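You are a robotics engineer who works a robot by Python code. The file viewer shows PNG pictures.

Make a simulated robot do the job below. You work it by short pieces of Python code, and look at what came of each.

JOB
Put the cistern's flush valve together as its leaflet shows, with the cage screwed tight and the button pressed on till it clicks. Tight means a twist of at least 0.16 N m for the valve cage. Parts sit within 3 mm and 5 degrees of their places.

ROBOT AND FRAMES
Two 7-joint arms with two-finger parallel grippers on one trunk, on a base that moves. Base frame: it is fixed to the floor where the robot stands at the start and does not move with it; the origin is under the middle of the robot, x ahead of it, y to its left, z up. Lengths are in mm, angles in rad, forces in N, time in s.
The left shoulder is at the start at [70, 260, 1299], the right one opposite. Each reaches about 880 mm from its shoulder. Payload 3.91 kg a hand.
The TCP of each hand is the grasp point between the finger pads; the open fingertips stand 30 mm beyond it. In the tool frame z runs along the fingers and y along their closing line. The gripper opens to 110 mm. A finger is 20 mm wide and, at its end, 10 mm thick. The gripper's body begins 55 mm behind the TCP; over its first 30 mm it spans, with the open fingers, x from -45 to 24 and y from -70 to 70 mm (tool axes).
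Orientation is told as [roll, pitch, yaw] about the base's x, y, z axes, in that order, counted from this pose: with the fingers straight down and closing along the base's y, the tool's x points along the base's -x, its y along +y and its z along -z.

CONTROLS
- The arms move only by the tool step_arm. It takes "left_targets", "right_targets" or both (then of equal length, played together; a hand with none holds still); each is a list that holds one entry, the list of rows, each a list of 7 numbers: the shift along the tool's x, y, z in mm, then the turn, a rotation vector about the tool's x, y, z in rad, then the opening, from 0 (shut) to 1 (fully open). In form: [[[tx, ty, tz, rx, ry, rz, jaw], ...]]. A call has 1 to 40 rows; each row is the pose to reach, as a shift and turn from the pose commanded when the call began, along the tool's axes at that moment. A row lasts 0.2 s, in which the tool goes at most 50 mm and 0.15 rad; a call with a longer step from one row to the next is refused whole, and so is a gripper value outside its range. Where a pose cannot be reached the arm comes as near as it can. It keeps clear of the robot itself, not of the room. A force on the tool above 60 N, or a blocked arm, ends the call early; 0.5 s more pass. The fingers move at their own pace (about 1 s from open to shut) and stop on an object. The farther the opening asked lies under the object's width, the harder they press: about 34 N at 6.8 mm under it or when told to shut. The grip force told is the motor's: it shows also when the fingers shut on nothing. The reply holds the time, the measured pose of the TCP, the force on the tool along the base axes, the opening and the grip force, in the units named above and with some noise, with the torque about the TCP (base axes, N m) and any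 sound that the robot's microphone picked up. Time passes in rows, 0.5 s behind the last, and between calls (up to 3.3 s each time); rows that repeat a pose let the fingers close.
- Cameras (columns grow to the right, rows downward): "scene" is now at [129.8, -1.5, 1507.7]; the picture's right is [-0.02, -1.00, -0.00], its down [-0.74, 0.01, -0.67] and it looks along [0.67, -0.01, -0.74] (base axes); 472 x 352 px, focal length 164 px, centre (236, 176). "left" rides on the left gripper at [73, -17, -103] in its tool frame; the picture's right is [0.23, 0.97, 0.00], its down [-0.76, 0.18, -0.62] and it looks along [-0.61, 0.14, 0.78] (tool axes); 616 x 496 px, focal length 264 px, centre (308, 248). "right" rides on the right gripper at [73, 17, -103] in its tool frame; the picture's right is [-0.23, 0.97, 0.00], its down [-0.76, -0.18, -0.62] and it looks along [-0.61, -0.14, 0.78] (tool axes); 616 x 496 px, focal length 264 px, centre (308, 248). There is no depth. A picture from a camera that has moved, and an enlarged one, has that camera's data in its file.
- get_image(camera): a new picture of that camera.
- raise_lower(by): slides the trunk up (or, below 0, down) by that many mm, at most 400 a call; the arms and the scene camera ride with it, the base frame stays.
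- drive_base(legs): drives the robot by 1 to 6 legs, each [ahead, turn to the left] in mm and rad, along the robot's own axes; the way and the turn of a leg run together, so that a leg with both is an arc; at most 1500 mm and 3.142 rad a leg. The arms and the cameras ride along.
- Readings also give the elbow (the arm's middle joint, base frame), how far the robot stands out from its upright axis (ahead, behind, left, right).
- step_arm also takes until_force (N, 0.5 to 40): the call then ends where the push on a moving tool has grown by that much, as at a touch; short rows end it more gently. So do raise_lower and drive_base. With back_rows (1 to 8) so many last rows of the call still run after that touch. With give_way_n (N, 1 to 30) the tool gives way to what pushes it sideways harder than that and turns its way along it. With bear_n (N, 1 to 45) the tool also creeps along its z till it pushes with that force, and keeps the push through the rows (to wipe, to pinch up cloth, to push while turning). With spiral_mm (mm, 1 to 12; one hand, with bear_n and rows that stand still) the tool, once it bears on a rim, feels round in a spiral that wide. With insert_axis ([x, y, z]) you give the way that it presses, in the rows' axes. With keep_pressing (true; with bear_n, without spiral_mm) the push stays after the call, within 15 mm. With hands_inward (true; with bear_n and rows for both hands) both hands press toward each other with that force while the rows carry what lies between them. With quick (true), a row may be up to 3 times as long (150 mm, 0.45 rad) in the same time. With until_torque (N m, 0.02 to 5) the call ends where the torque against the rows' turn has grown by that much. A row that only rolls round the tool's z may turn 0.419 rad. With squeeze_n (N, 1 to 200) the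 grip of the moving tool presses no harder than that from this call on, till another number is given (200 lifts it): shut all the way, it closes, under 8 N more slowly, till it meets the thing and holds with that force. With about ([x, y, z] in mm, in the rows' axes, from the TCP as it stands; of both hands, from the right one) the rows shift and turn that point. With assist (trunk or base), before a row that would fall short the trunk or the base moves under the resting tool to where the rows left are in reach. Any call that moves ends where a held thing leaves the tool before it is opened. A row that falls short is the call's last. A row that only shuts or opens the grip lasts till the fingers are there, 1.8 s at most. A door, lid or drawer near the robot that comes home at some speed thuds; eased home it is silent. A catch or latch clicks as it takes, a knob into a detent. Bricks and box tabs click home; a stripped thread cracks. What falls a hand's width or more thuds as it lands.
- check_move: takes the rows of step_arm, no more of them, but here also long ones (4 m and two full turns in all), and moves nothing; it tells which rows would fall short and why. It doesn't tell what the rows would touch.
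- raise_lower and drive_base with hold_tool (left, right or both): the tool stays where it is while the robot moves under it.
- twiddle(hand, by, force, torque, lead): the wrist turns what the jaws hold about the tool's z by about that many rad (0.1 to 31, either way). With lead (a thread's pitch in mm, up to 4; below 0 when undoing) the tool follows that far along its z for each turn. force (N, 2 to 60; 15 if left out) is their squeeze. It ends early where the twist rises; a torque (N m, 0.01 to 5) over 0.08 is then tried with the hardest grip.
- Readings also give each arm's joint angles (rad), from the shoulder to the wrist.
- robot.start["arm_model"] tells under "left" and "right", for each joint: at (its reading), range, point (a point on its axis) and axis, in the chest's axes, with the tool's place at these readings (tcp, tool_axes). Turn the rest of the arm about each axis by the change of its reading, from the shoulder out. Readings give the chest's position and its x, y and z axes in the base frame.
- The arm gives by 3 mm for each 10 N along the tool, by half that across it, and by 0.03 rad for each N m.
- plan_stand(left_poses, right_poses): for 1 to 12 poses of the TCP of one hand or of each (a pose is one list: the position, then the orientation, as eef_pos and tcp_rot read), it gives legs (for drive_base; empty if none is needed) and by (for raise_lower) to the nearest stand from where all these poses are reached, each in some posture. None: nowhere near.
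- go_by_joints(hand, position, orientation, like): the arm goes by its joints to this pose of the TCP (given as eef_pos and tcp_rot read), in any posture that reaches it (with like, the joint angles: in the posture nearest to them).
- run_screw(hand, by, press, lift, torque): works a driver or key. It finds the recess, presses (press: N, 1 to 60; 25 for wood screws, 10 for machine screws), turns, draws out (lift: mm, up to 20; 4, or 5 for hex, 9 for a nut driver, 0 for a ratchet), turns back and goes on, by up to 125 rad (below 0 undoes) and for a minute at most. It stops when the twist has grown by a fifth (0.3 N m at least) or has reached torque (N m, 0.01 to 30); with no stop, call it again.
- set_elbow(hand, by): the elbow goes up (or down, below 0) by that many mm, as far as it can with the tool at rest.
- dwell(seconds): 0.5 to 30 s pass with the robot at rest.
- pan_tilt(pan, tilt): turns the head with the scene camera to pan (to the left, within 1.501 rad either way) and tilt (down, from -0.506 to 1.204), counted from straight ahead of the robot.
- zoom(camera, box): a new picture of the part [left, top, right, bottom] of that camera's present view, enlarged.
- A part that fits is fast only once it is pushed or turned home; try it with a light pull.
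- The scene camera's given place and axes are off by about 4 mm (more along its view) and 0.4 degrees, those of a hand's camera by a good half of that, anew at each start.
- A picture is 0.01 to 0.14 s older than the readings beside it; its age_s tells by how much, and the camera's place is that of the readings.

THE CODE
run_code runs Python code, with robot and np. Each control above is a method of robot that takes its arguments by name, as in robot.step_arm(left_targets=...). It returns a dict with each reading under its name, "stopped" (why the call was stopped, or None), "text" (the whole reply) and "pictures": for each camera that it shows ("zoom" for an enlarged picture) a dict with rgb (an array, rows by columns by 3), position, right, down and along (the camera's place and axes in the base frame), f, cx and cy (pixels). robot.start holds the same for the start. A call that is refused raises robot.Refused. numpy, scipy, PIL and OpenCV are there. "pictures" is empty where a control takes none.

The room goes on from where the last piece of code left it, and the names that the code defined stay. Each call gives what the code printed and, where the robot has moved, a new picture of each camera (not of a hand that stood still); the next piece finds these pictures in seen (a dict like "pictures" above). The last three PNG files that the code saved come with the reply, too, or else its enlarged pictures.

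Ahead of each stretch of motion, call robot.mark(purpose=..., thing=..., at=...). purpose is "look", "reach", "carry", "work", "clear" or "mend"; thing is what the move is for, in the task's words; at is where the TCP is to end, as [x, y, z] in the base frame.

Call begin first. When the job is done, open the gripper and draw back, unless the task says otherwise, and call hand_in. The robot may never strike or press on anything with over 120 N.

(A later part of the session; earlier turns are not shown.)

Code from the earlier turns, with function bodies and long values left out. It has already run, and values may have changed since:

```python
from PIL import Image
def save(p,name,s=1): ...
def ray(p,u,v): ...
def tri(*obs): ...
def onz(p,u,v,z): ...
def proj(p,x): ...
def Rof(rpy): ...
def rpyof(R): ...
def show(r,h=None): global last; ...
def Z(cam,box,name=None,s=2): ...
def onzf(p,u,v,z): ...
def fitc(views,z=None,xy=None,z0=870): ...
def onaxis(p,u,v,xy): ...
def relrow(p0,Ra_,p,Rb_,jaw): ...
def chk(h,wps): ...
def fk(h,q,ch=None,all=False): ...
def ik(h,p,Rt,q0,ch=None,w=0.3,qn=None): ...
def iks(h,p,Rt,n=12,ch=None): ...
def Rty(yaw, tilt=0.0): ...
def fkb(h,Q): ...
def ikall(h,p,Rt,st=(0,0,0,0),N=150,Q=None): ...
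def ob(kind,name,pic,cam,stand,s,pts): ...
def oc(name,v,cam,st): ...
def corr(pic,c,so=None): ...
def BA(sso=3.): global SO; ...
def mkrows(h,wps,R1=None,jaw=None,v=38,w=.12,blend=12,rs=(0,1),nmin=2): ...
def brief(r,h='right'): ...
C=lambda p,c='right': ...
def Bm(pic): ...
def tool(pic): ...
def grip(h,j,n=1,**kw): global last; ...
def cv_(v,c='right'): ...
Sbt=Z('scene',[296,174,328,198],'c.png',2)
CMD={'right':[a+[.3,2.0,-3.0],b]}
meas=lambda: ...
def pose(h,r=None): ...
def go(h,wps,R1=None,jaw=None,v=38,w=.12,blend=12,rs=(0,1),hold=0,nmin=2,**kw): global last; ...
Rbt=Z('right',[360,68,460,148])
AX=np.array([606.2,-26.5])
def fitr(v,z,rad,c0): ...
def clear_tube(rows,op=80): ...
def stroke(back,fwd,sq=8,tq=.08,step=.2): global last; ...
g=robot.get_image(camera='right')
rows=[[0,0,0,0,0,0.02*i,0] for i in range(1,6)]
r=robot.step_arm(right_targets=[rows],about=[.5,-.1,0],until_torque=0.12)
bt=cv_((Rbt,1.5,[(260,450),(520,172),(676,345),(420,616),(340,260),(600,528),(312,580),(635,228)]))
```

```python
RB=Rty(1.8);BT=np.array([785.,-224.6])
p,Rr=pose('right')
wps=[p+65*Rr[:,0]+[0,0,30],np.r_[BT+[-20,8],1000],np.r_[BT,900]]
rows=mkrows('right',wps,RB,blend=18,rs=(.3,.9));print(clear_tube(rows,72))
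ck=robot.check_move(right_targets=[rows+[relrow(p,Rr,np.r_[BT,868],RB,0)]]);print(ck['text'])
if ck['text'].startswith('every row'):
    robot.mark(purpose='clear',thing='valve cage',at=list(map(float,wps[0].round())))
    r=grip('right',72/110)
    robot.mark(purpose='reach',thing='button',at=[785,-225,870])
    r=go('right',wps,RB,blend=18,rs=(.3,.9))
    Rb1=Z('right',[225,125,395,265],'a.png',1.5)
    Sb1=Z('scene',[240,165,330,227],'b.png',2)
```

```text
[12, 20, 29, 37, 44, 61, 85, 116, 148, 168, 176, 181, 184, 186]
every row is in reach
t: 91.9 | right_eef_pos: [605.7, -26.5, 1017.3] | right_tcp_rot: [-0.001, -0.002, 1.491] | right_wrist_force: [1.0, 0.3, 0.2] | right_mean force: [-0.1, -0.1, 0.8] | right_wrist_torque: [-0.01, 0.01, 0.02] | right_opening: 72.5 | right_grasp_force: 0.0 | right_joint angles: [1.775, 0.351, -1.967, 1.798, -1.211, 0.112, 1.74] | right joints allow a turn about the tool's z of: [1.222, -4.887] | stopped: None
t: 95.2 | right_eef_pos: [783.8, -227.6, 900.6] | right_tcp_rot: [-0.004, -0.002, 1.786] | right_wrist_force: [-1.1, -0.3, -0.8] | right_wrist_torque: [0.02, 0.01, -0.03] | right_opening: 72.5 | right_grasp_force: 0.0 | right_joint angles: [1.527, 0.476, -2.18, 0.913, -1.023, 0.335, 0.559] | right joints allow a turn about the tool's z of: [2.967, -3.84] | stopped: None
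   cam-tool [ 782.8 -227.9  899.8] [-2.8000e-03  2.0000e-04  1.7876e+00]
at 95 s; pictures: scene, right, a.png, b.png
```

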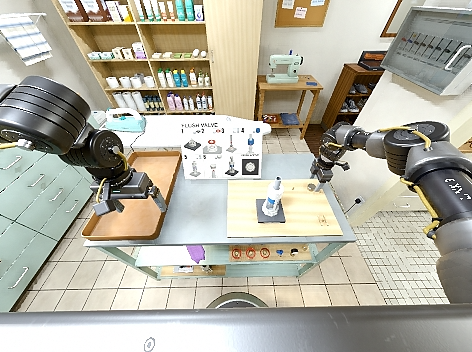

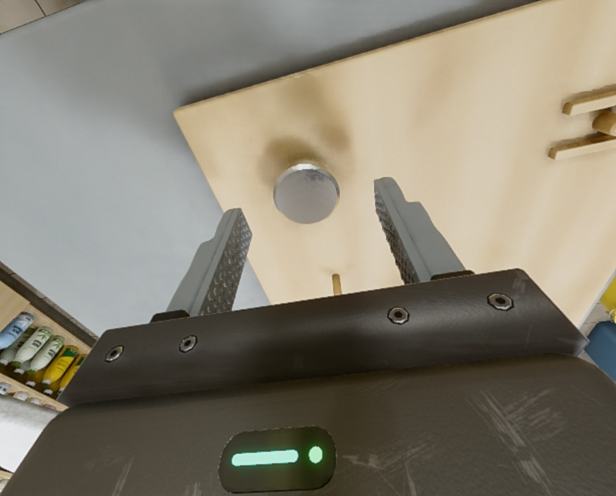

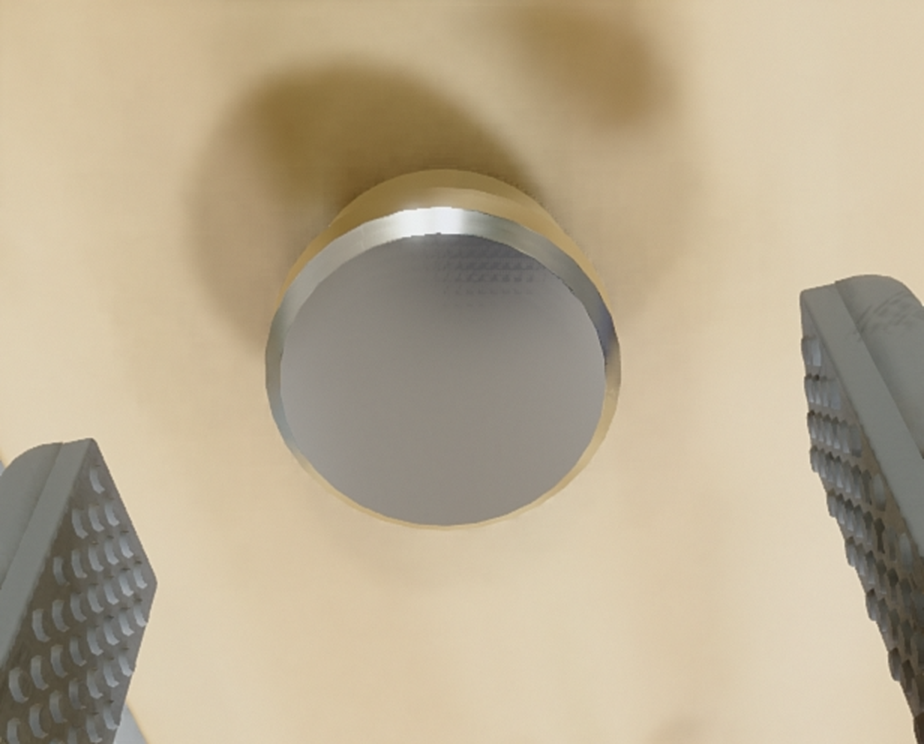

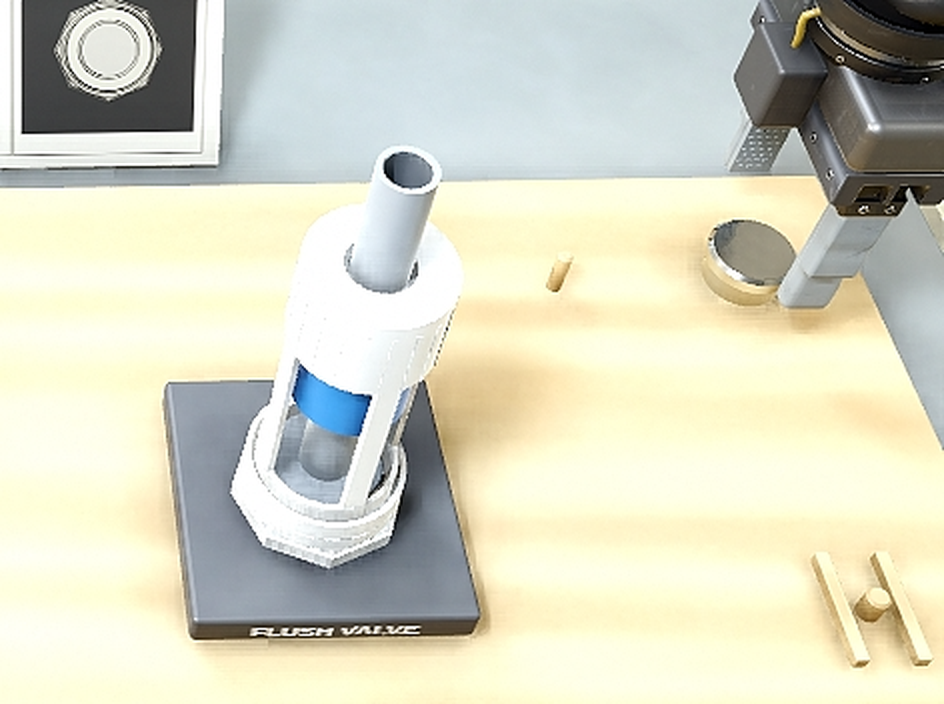

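```python
b1=cv_((Rb1,1.5,[(280,378),(443,234),(605,378),(443,524)]))
print(fitc([bt,b1],z0=852));f=fitc([b1],z=852)[0];print(f)
a,b=tool(Rb1);CMD['right']=[a,b]
if abs(f[3]-19)<.4:
    r=go('right',[np.r_[f[:2],868]],Rty(1.7876),jaw=56/110,v=14)
    a,b=meas()
    if r['stopped'] is None and np.abs(a[:2]-f[:2]).max()<2.5:
        r=grip('right',0,squeeze_n=200)
        Rb2=Z('right',[225,135,395,275],'c.png',1.5);print(tool(Rb2)[0])
        if 36<r['right_opening']<45:
            robot.mark(purpose='carry',thing='button',at=[606,-27,1090])
            r=go('right',[np.r_[f[:2],950],[670,-97,1125],[606,-26.8,1116]],blend=18)
            Rb3=Z('right',[225,105,395,265],'a.png',1.5)
            Sb3=Z('scene',[250,152,310,197],'b.png',2)
```

```text
(array([ 784.7, -225.2,  851.2,   19. ]), 0.17)
[ 784.5 -225.5  852.    18.7]
t: 96.4 | right_eef_pos: [784.8, -223.9, 869.3] | right_tcp_rot: [-0.002, -0.002, 1.786] | right_wrist_force: [0.2, 0.7, -0.3] | right_wrist_torque: [0.0, -0.03, 0.01] | right_opening: 56.2 | right_grasp_force: 0.0 | right_joint angles: [1.456, 0.428, -2.196, 0.801, -0.981, 0.365, 0.534] | right joints allow a turn about the tool's z of: [3.142, -3.84] | stopped: None
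   cam-tool [ 785.1 -222.9  868.6] [-1.4000e-03 -8.0000e-04  1.7871e+00]
at 96 s; pictures: scene, right
```

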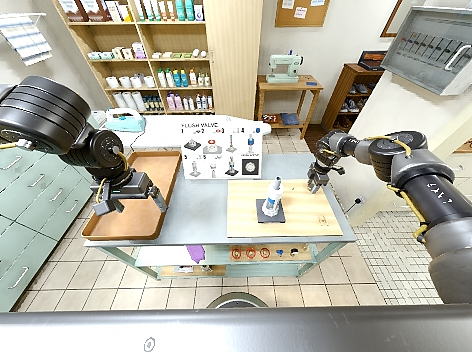

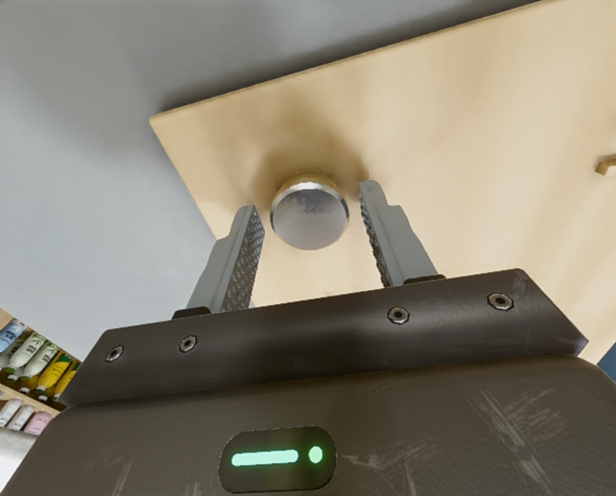

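```python
r=grip('right',0,squeeze_n=200)
Rb2=Z('right',[225,135,395,275],'c.png',1.5);print(tool(Rb2)[0])
if 36<r['right_opening']<45:
    robot.mark(purpose='carry',thing='button',at=[606,-26,1090])
    r=go('right',[np.r_[f[:2],950],[670,-97,1125],[605.6,-26,1116]],blend=18)
    Rb3=Z('right',[225,105,395,265],'a.png',1.5)
    Sb3=Z('scene',[250,152,310,197],'b.png',2)
```

```text
t: 97.5 | right_eef_pos: [784.3, -223.7, 869.1] | right_tcp_rot: [-0.002, -0.002, 1.786] | right_wrist_force: [0.6, 1.0, 0.4] | right_mean force: [0.25, -0.07, 0.15] | right_wrist_torque: [0.05, 0.01, 0.01] | right_opening: 40.4 | right_grasp_force: 34.2 | right_joint angles: [1.456, 0.429, -2.194, 0.803, -0.981, 0.363, 0.534] | right joints allow a turn about the tool's z of: [3.142, -3.84] | stopped: None
[ 784.57516826 -222.78626937  868.32254142]
t: 101.1 | right_eef_pos: [606.8, -22.1, 1117.0] | right_tcp_rot: [-0.002, 0.0, 1.786] | right_wrist_force: [-0.3, 0.2, -0.6] | right_wrist_torque: [0.0, -0.01, 0.03] | right_opening: 40.4 | right_grasp_force: 33.9 | right_joint angles: [2.014, 0.342, -1.983, 1.831, -1.216, 0.335, 1.48] | right joints allow a turn about the tool's z of: [1.571, -4.538] | stopped: None
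   cam-tool [ 606.   -22.7 1116.8] [-1.900e-03 -9.000e-04  1.785e+00]
at 101 s; pictures: scene, right, c.png, a.png, b.png
```

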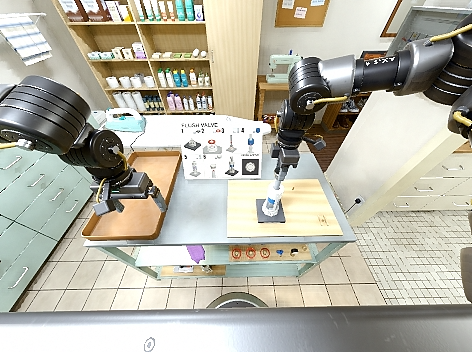

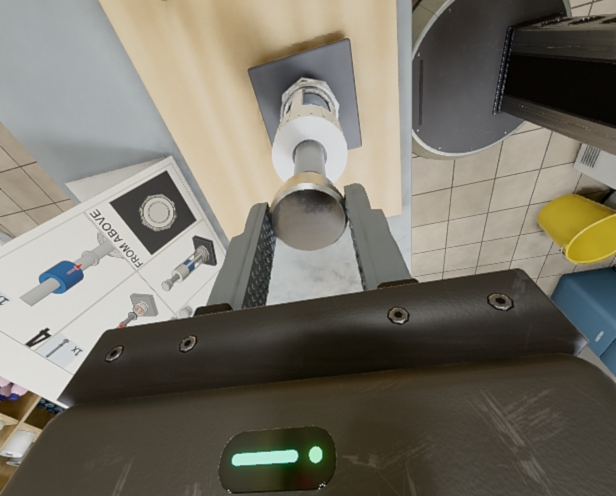

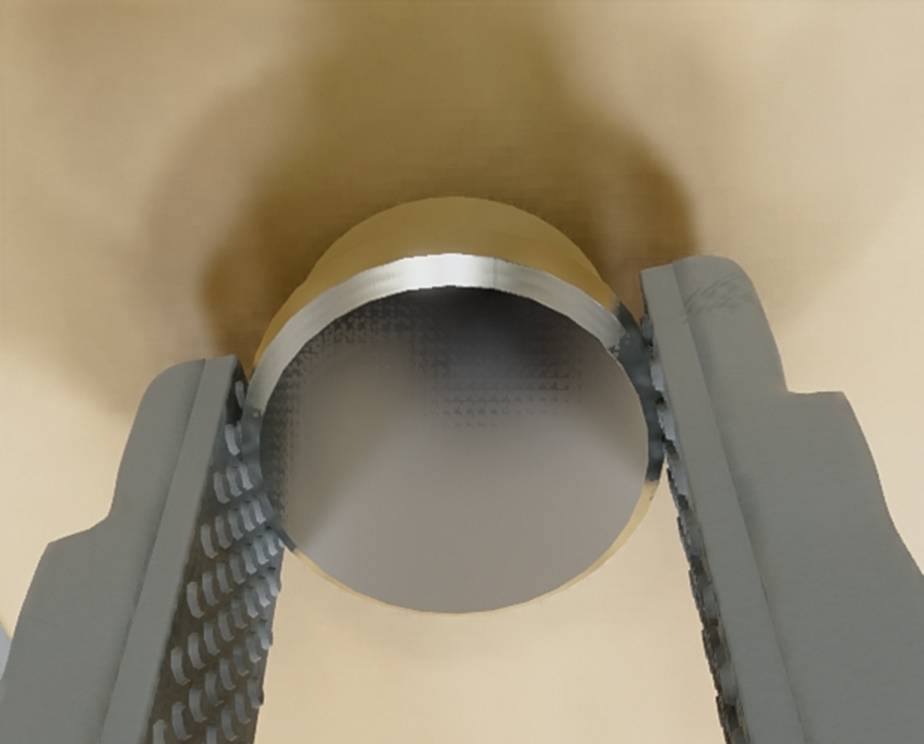

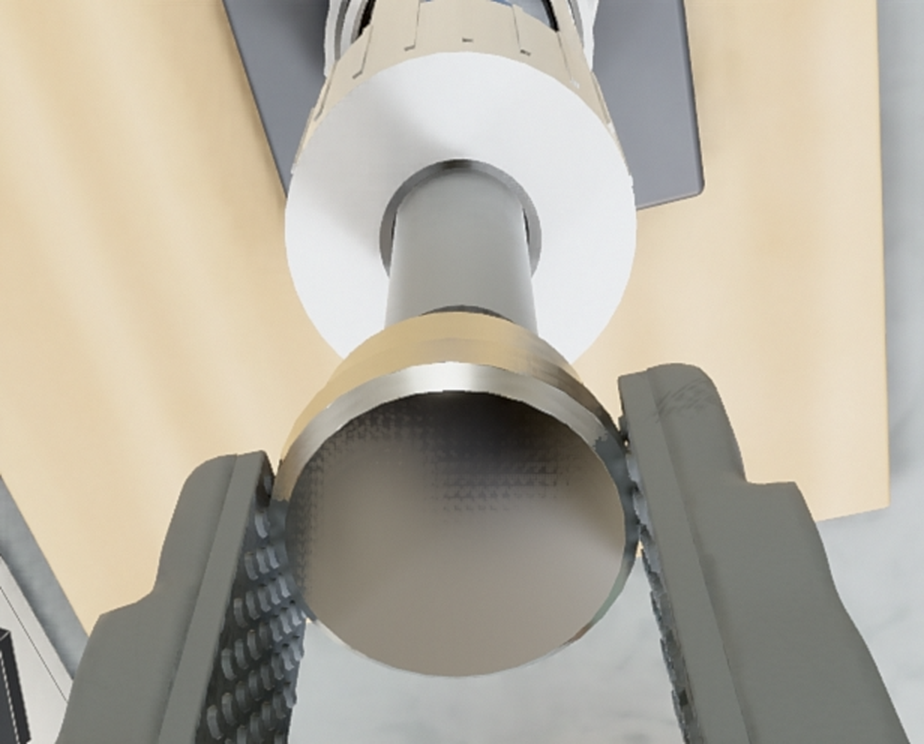

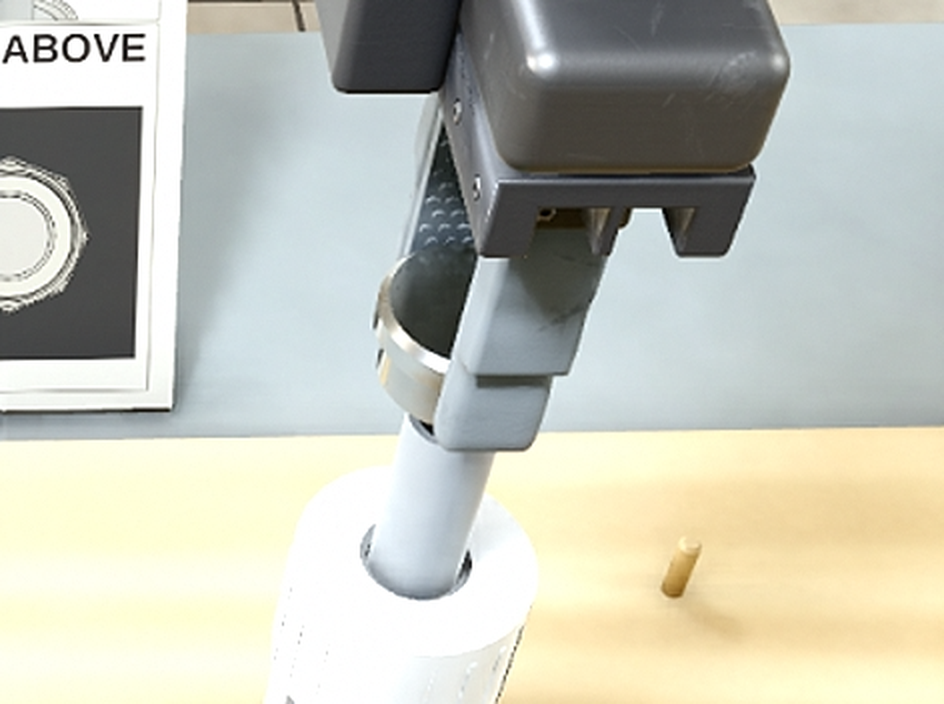

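```python
a,b=tool(Rb3)
ct=cv_((Rb3,1.5,[(285,232),(462,52),(637,228),(345,359),(574,363),(340,98),(585,98)]))
for z in (1012,1013.4,1015): print('cage top',fitc([ct],z=z))
b3=cv_((Rb3,1.5,[(286,528),(455,390),(626,528),(455,674)]))
for dz in (16,17,18): print('button',fitc([b3],z=a[2]-dz))
print('tube top edge',onz(C(Rb3),461/1.5,306/1.5,1064.6),fitr(cv_((Rb3,1.5,[(425,315),(461,306),(505,319)])),1064.6,11,AX))
print('skirt',fitr(cv_((Rb3,1.5,[(455,312),(390,327),(335,368),(520,326),(575,368)])),a[2]-37,17.3,AX))
print(CMD['right'][0],a)
```

```text
cage top (array([ 605.4,  -25.5, 1012. ,   29.2]), 0.16)
cage top (array([ 605.4,  -26. , 1013.4,   29. ]), 0.16)
cage top (array([ 605.4,  -26.6, 1015. ,   28.8]), 0.15)
button (array([ 606. ,  -23.5, 1100.8,   18.7]), 0.12)
button (array([ 606. ,  -22.9, 1099.8,   18.8]), 0.12)
button (array([ 606. ,  -22.2, 1098.8,   19. ]), 0.13)
tube top edge [ 605.4  -36.1 1064.6] (array([605.46, -24.97]), np.float64(0.11))
skirt (array([606.15, -24.4 ]), np.float64(0.29))
[ 605.6  -26.  1116. ] [ 605.96876782  -22.72648326 1116.79539703]
at 101 s; pictures: none, as the robot has not moved
```

```python
p,Rr=pose('right');q=p[:2]+[-.6,-2.0]
r=go('right',[np.r_[q,p[2]-6],np.r_[q,1080]],v=5,blend=1.5,until_force=5)
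Rb4=Z('right',[225,105,395,265],'a.png',1.5)
Sb4=Z('scene',[250,155,310,200],'b.png',2)
```

```text
t: 103.3 | right_eef_pos: [608.4, -23.7, 1090.5] | right_tcp_rot: [0.001, 0.001, 1.786] | right_wrist_force: [0.0, -0.1, -0.5] | right_wrist_torque: [-0.01, 0.03, 0.02] | right_opening: 40.4 | right_grasp_force: 34.2 | right_joint angles: [1.974, 0.337, -2.011, 1.834, -1.185, 0.291, 1.484] | right joints allow a turn about the tool's z of: [1.571, -4.538] | heard: snap | stopped in row 9 (right hand): the force on the tool changed by as much as was asked; the commanded pose now lies on the row's line, as far along as the tool got | stopped: stopped in row 9 (right hand): the force on the tool changed by as much as was asked; the commanded pose now lies on the row's line, as far along as the tool got
   cam-tool [ 606.1  -24.7 1092. ] [2.200e-03 6.000e-04 1.788e+00]
at 103 s; pictures: scene, right, a.png, b.png
```

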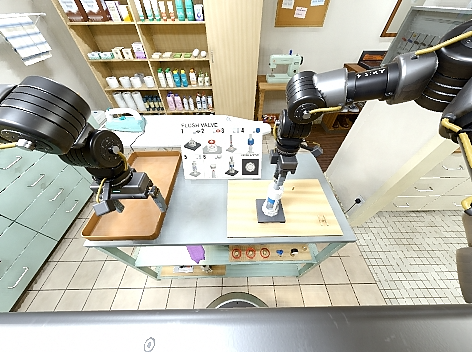

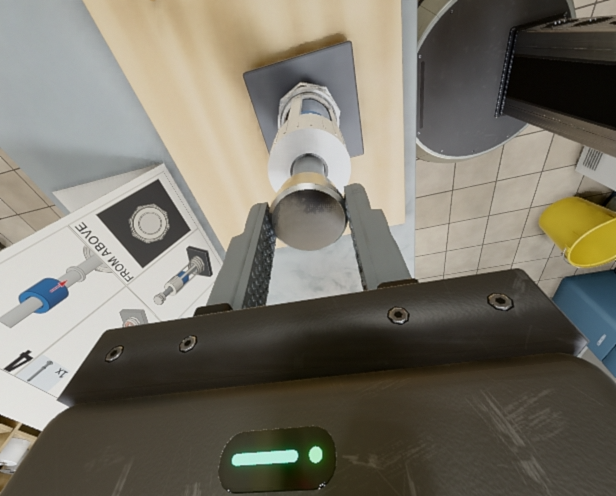

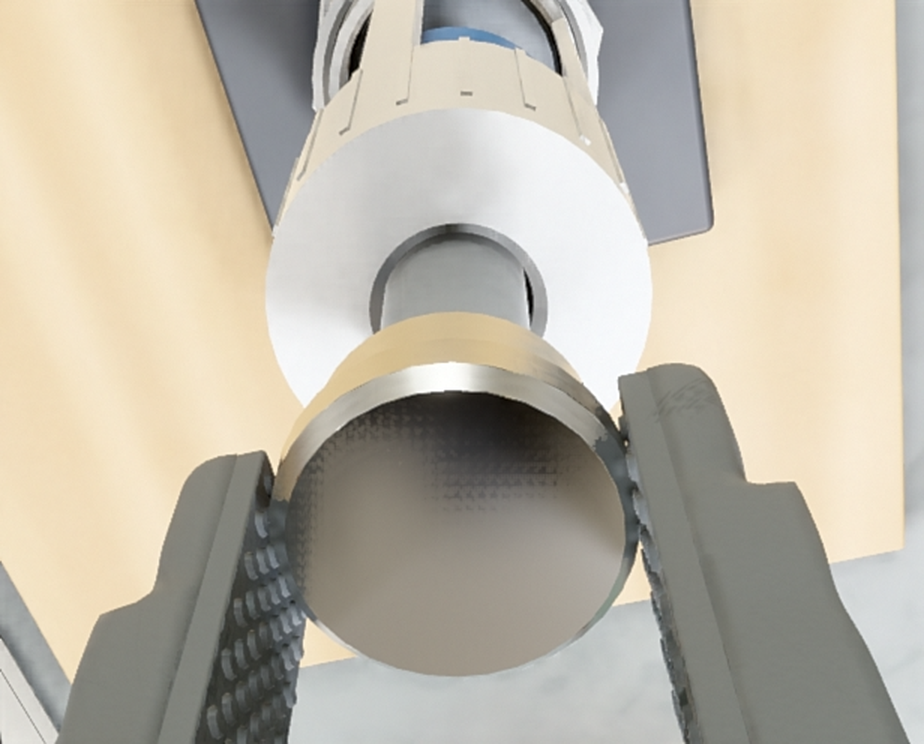

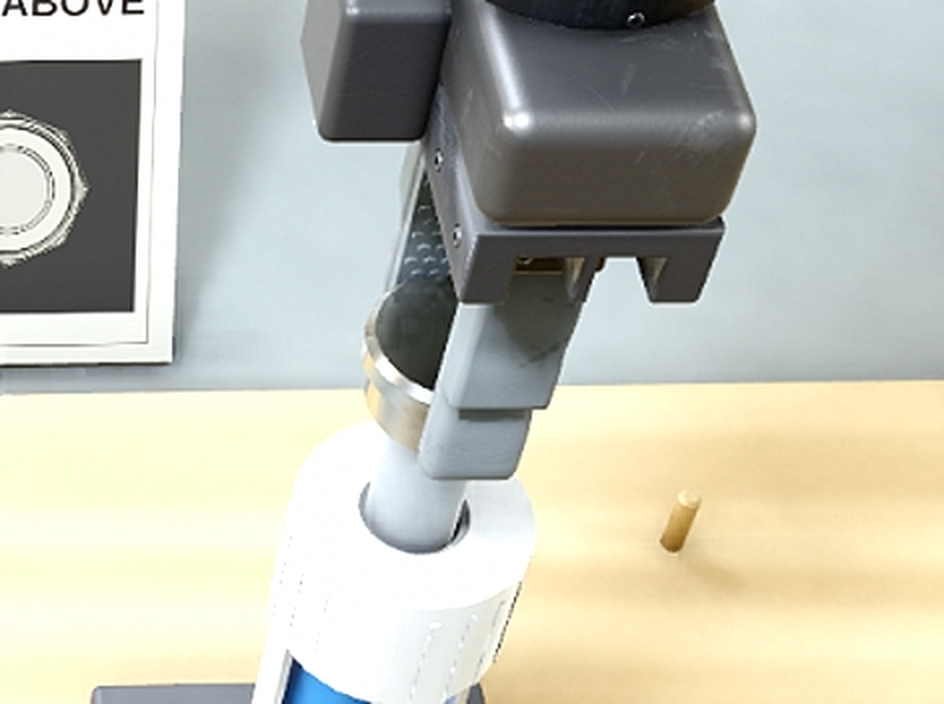

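```python
robot.mark(purpose='work',thing='button',at=[606,-25,1091])
r=robot.step_arm(right_targets=[[[0,0,1.5*i,0,0,0,0] for i in range(1,8)]],until_force=14);last=r;brief(r);print(meas()[0])
Sb5=Z('scene',[248,170,304,218],'a.png',2);Rb5=Z('right',[265,75,355,195])
r=robot.step_arm(right_targets=[[[0,0,-d,0,0,0,0] for d in (1.5,3.5,5)]],until_force=3);last=r;brief(r);print(meas()[0])
Sb6=Z('scene',[248,170,304,218],'b.png',2);Rb6=Z('right',[265,75,355,195])
Image.fromarray(np.hstack([Rb5['rgb'],Rb6['rgb']]).astype(np.uint8)).save('c.png')
```

```text
t: 105.1 | right_eef_pos: [608.1, -23.8, 1090.3] | right_tcp_rot: [-0.001, 0.001, 1.786] | right_wrist_force: [0.1, -0.7, 2.6] | right_wrist_torque: [-0.05, 0.06, -0.06] | right_opening: 40.4 | right_grasp_force: 34.1 | right_joint angles: [1.97, 0.34, -2.007, 1.834, -1.187, 0.286, 1.484] | right joints allow a turn about the tool's z of: [1.571, -4.538] | stopped in row 6 (right hand): the force on the tool changed by as much as was asked; the commanded pose now lies on the row's line, as far along as the tool got | stopped: stopped in row 6 (right hand): the force on the tool changed by as much as was asked; the commanded pose now lies on the row's line, as far along as the tool got
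[ 605.86034615  -26.32298136 1090.9955932 ]
t: 106.1 | right_eef_pos: [606.6, -25.0, 1096.2] | right_tcp_rot: [-0.001, -0.001, 1.786] | right_wrist_force: [0.4, -0.7, -0.7] | right_wrist_torque: [0.01, 0.07, -0.01] | right_opening: 40.4 | right_grasp_force: 34.0 | right_joint angles: [1.977, 0.344, -2.004, 1.838, -1.19, 0.293, 1.482] | right joints allow a turn about the tool's z of: [1.571, -4.538] | stopped: None
[ 605.75932214  -26.2306362  1094.86115368]
at 106 s; pictures: scene, right, a.png, b.png, c.png
```

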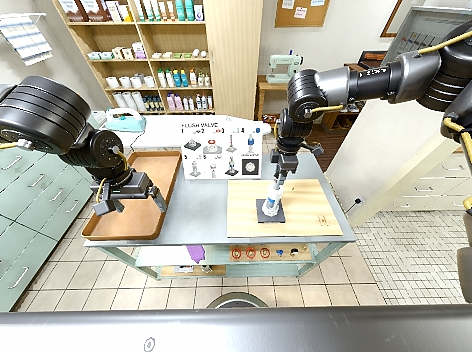

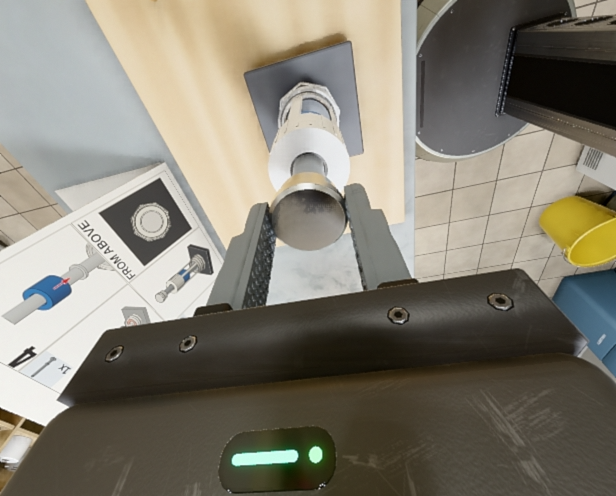

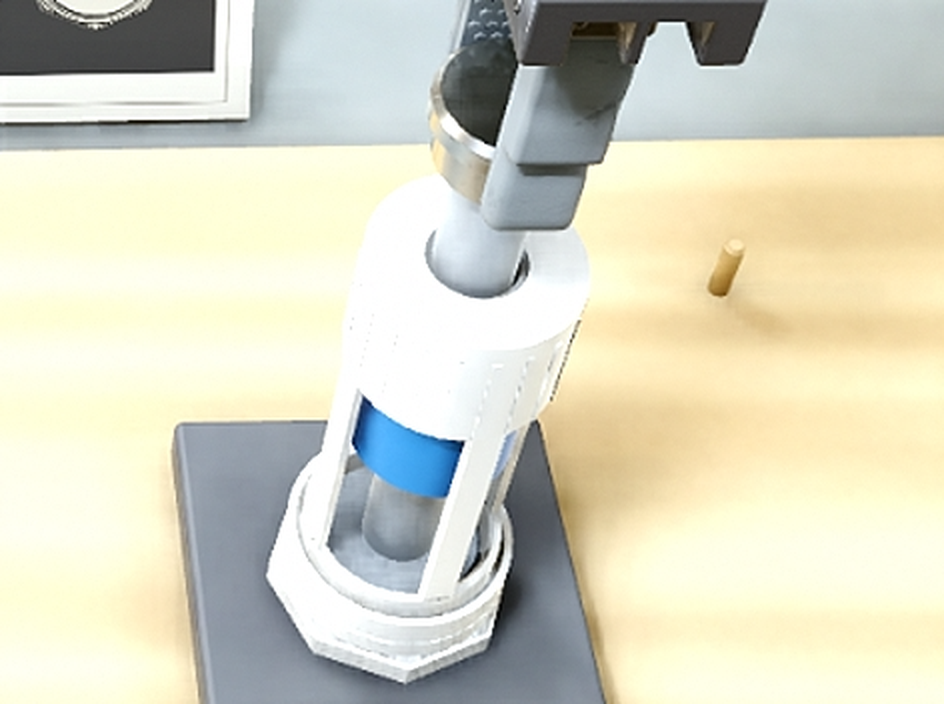

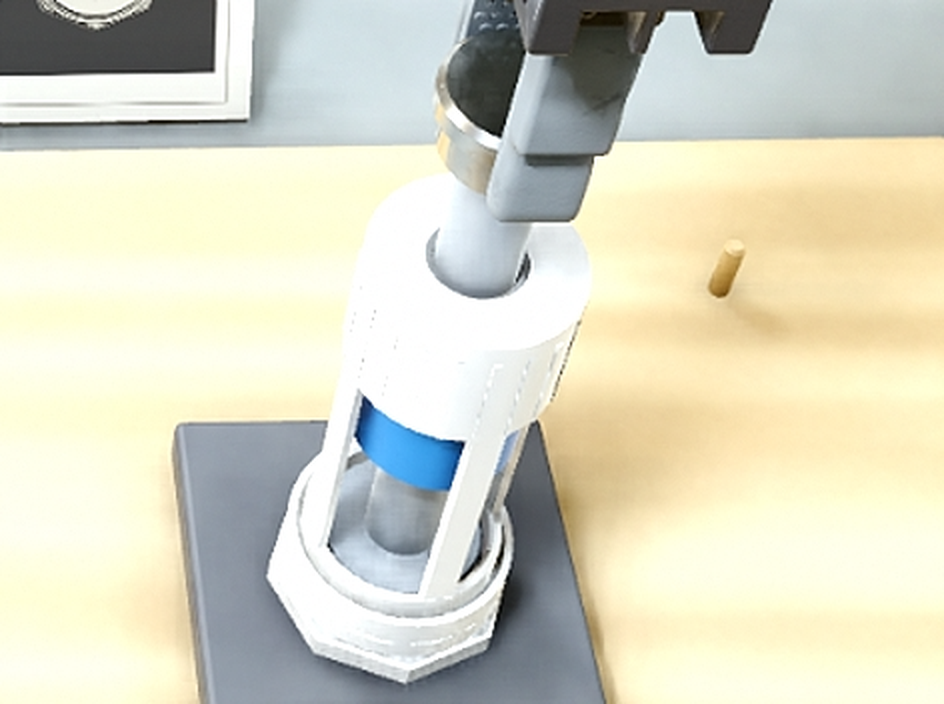

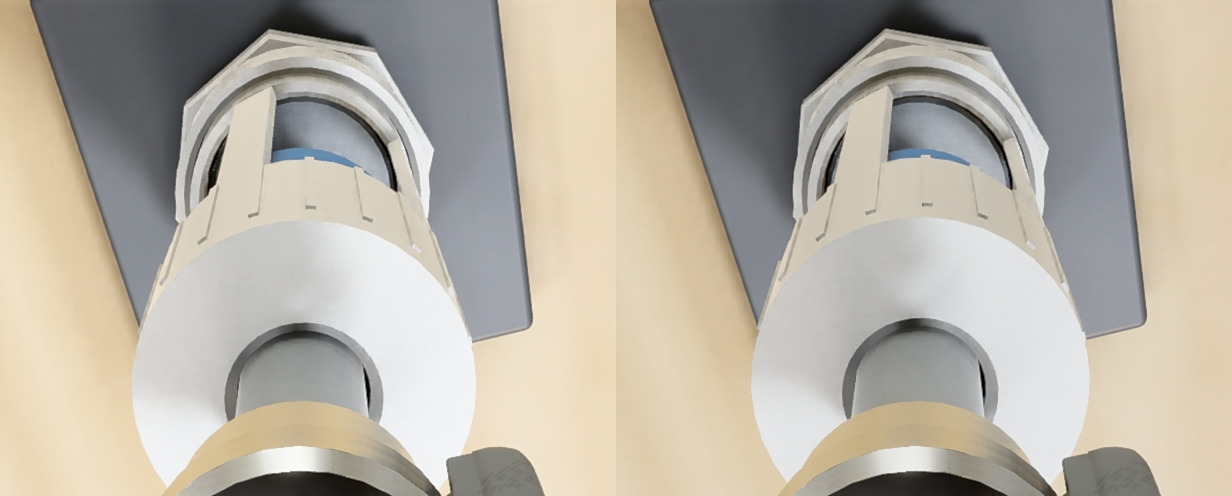

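```python
r=robot.step_arm(right_targets=[[[0,0,d,0,0,0,0] for d in (2,4,5.5,7)]],until_force=3);last=r;brief(r);print(meas()[0])
robot.mark(purpose='clear',thing='button',at=[585,-170,1180])
r=grip('right',70/110)
CMD['right']=list(meas());p,Rr=pose('right')
r=go('right',[p+[0,0,55],[585,-170,1180]],jaw=1,blend=14)
Sf=Z('scene',[240,165,315,227],'a.png',2)
Sg=Z('scene',[170,108,360,250],'b.png',2)
```

```text
t: 107.6 | right_eef_pos: [606.3, -25.7, 1090.6] | right_tcp_rot: [-0.001, -0.001, 1.786] | right_wrist_force: [-0.3, -0.2, 0.2] | right_wrist_torque: [0.0, 0.0, -0.01] | right_opening: 40.4 | right_grasp_force: 33.6 | right_joint angles: [1.969, 0.342, -2.004, 1.836, -1.19, 0.284, 1.484] | right joints allow a turn about the tool's z of: [1.571, -4.538] | stopped in row 4 (right hand): the force on the tool changed by as much as was asked; the commanded pose now lies on the row's line, as far along as the tool got | stopped: stopped in row 4 (right hand): the force on the tool changed by as much as was asked; the commanded pose now lies on the row's line, as far along as the tool got
[ 606.09336283  -25.71300766 1090.80321609]
t: 108.4 | right_eef_pos: [606.3, -25.5, 1090.5] | right_tcp_rot: [-0.001, 0.001, 1.786] | right_wrist_force: [0.4, 0.8, 0.4] | right_mean force: [-0.22, -0.27, 0.4] | right_wrist_torque: [0.03, -0.03, -0.03] | right_opening: 69.5 | right_grasp_force: 0.1 | right_joint angles: [1.969, 0.34, -2.004, 1.836, -1.19, 0.284, 1.484] | right joints allow a turn about the tool's z of: [1.571, -4.538] | stopped: None
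t: 110.5 | right_eef_pos: [585.3, -168.9, 1180.7] | right_tcp_rot: [-0.002, -0.003, 1.788] | right_wrist_force: [1.7, -0.5, 0.0] | right_wrist_torque: [0.02, 0.02, 0.02] | right_opening: 109.2 | right_grasp_force: 0.1 | right_joint angles: [2.269, 0.7, -2.075, 2.086, -1.29, 0.436, 1.328] | right joints allow a turn about the tool's z of: [1.571, -4.363] | stopped: None
   cam-tool [ 585.  -169.2 1180.4] [-1.1000e-03 -1.7000e-03  1.7855e+00]
at 111 s; pictures: scene, right, a.png, b.png
```

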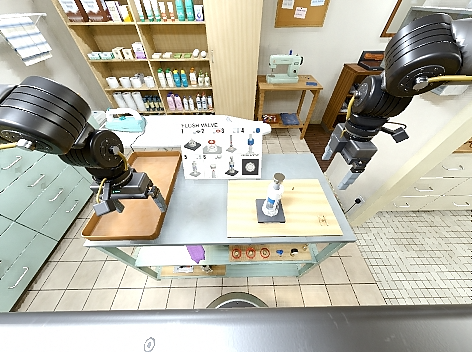

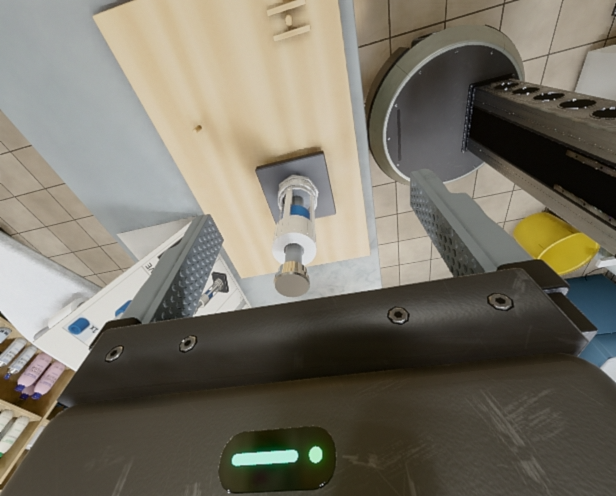

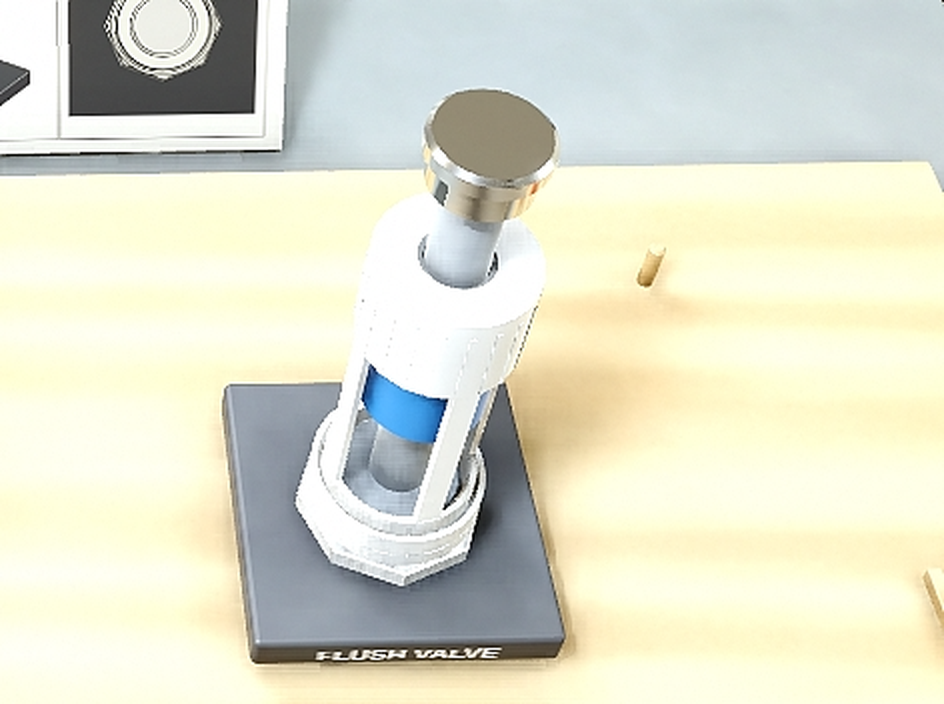

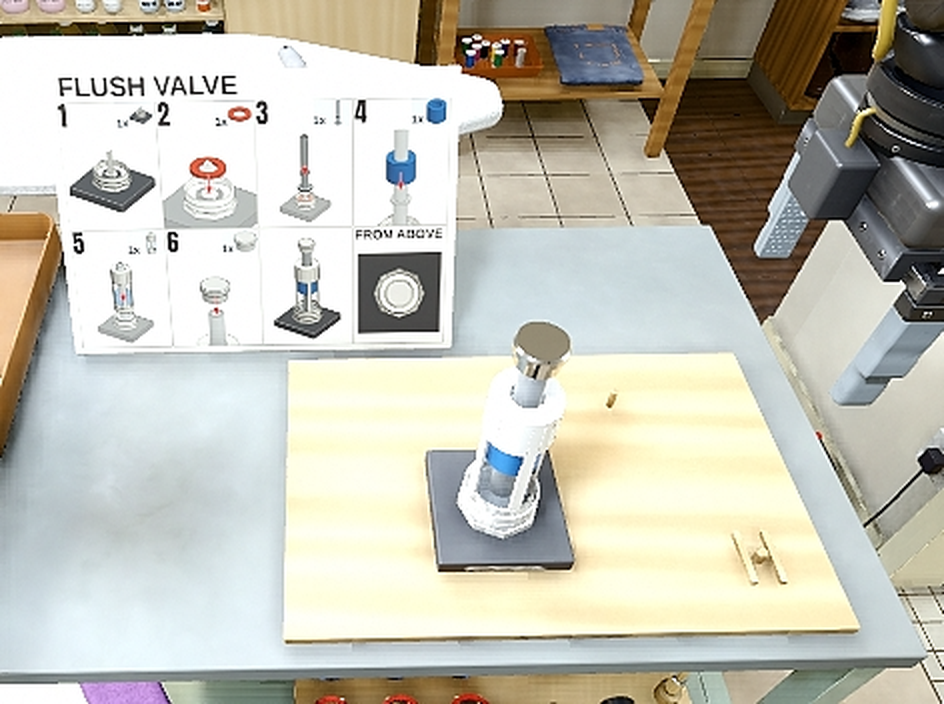

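Request:
hand_in()

```text
Handed in.
```

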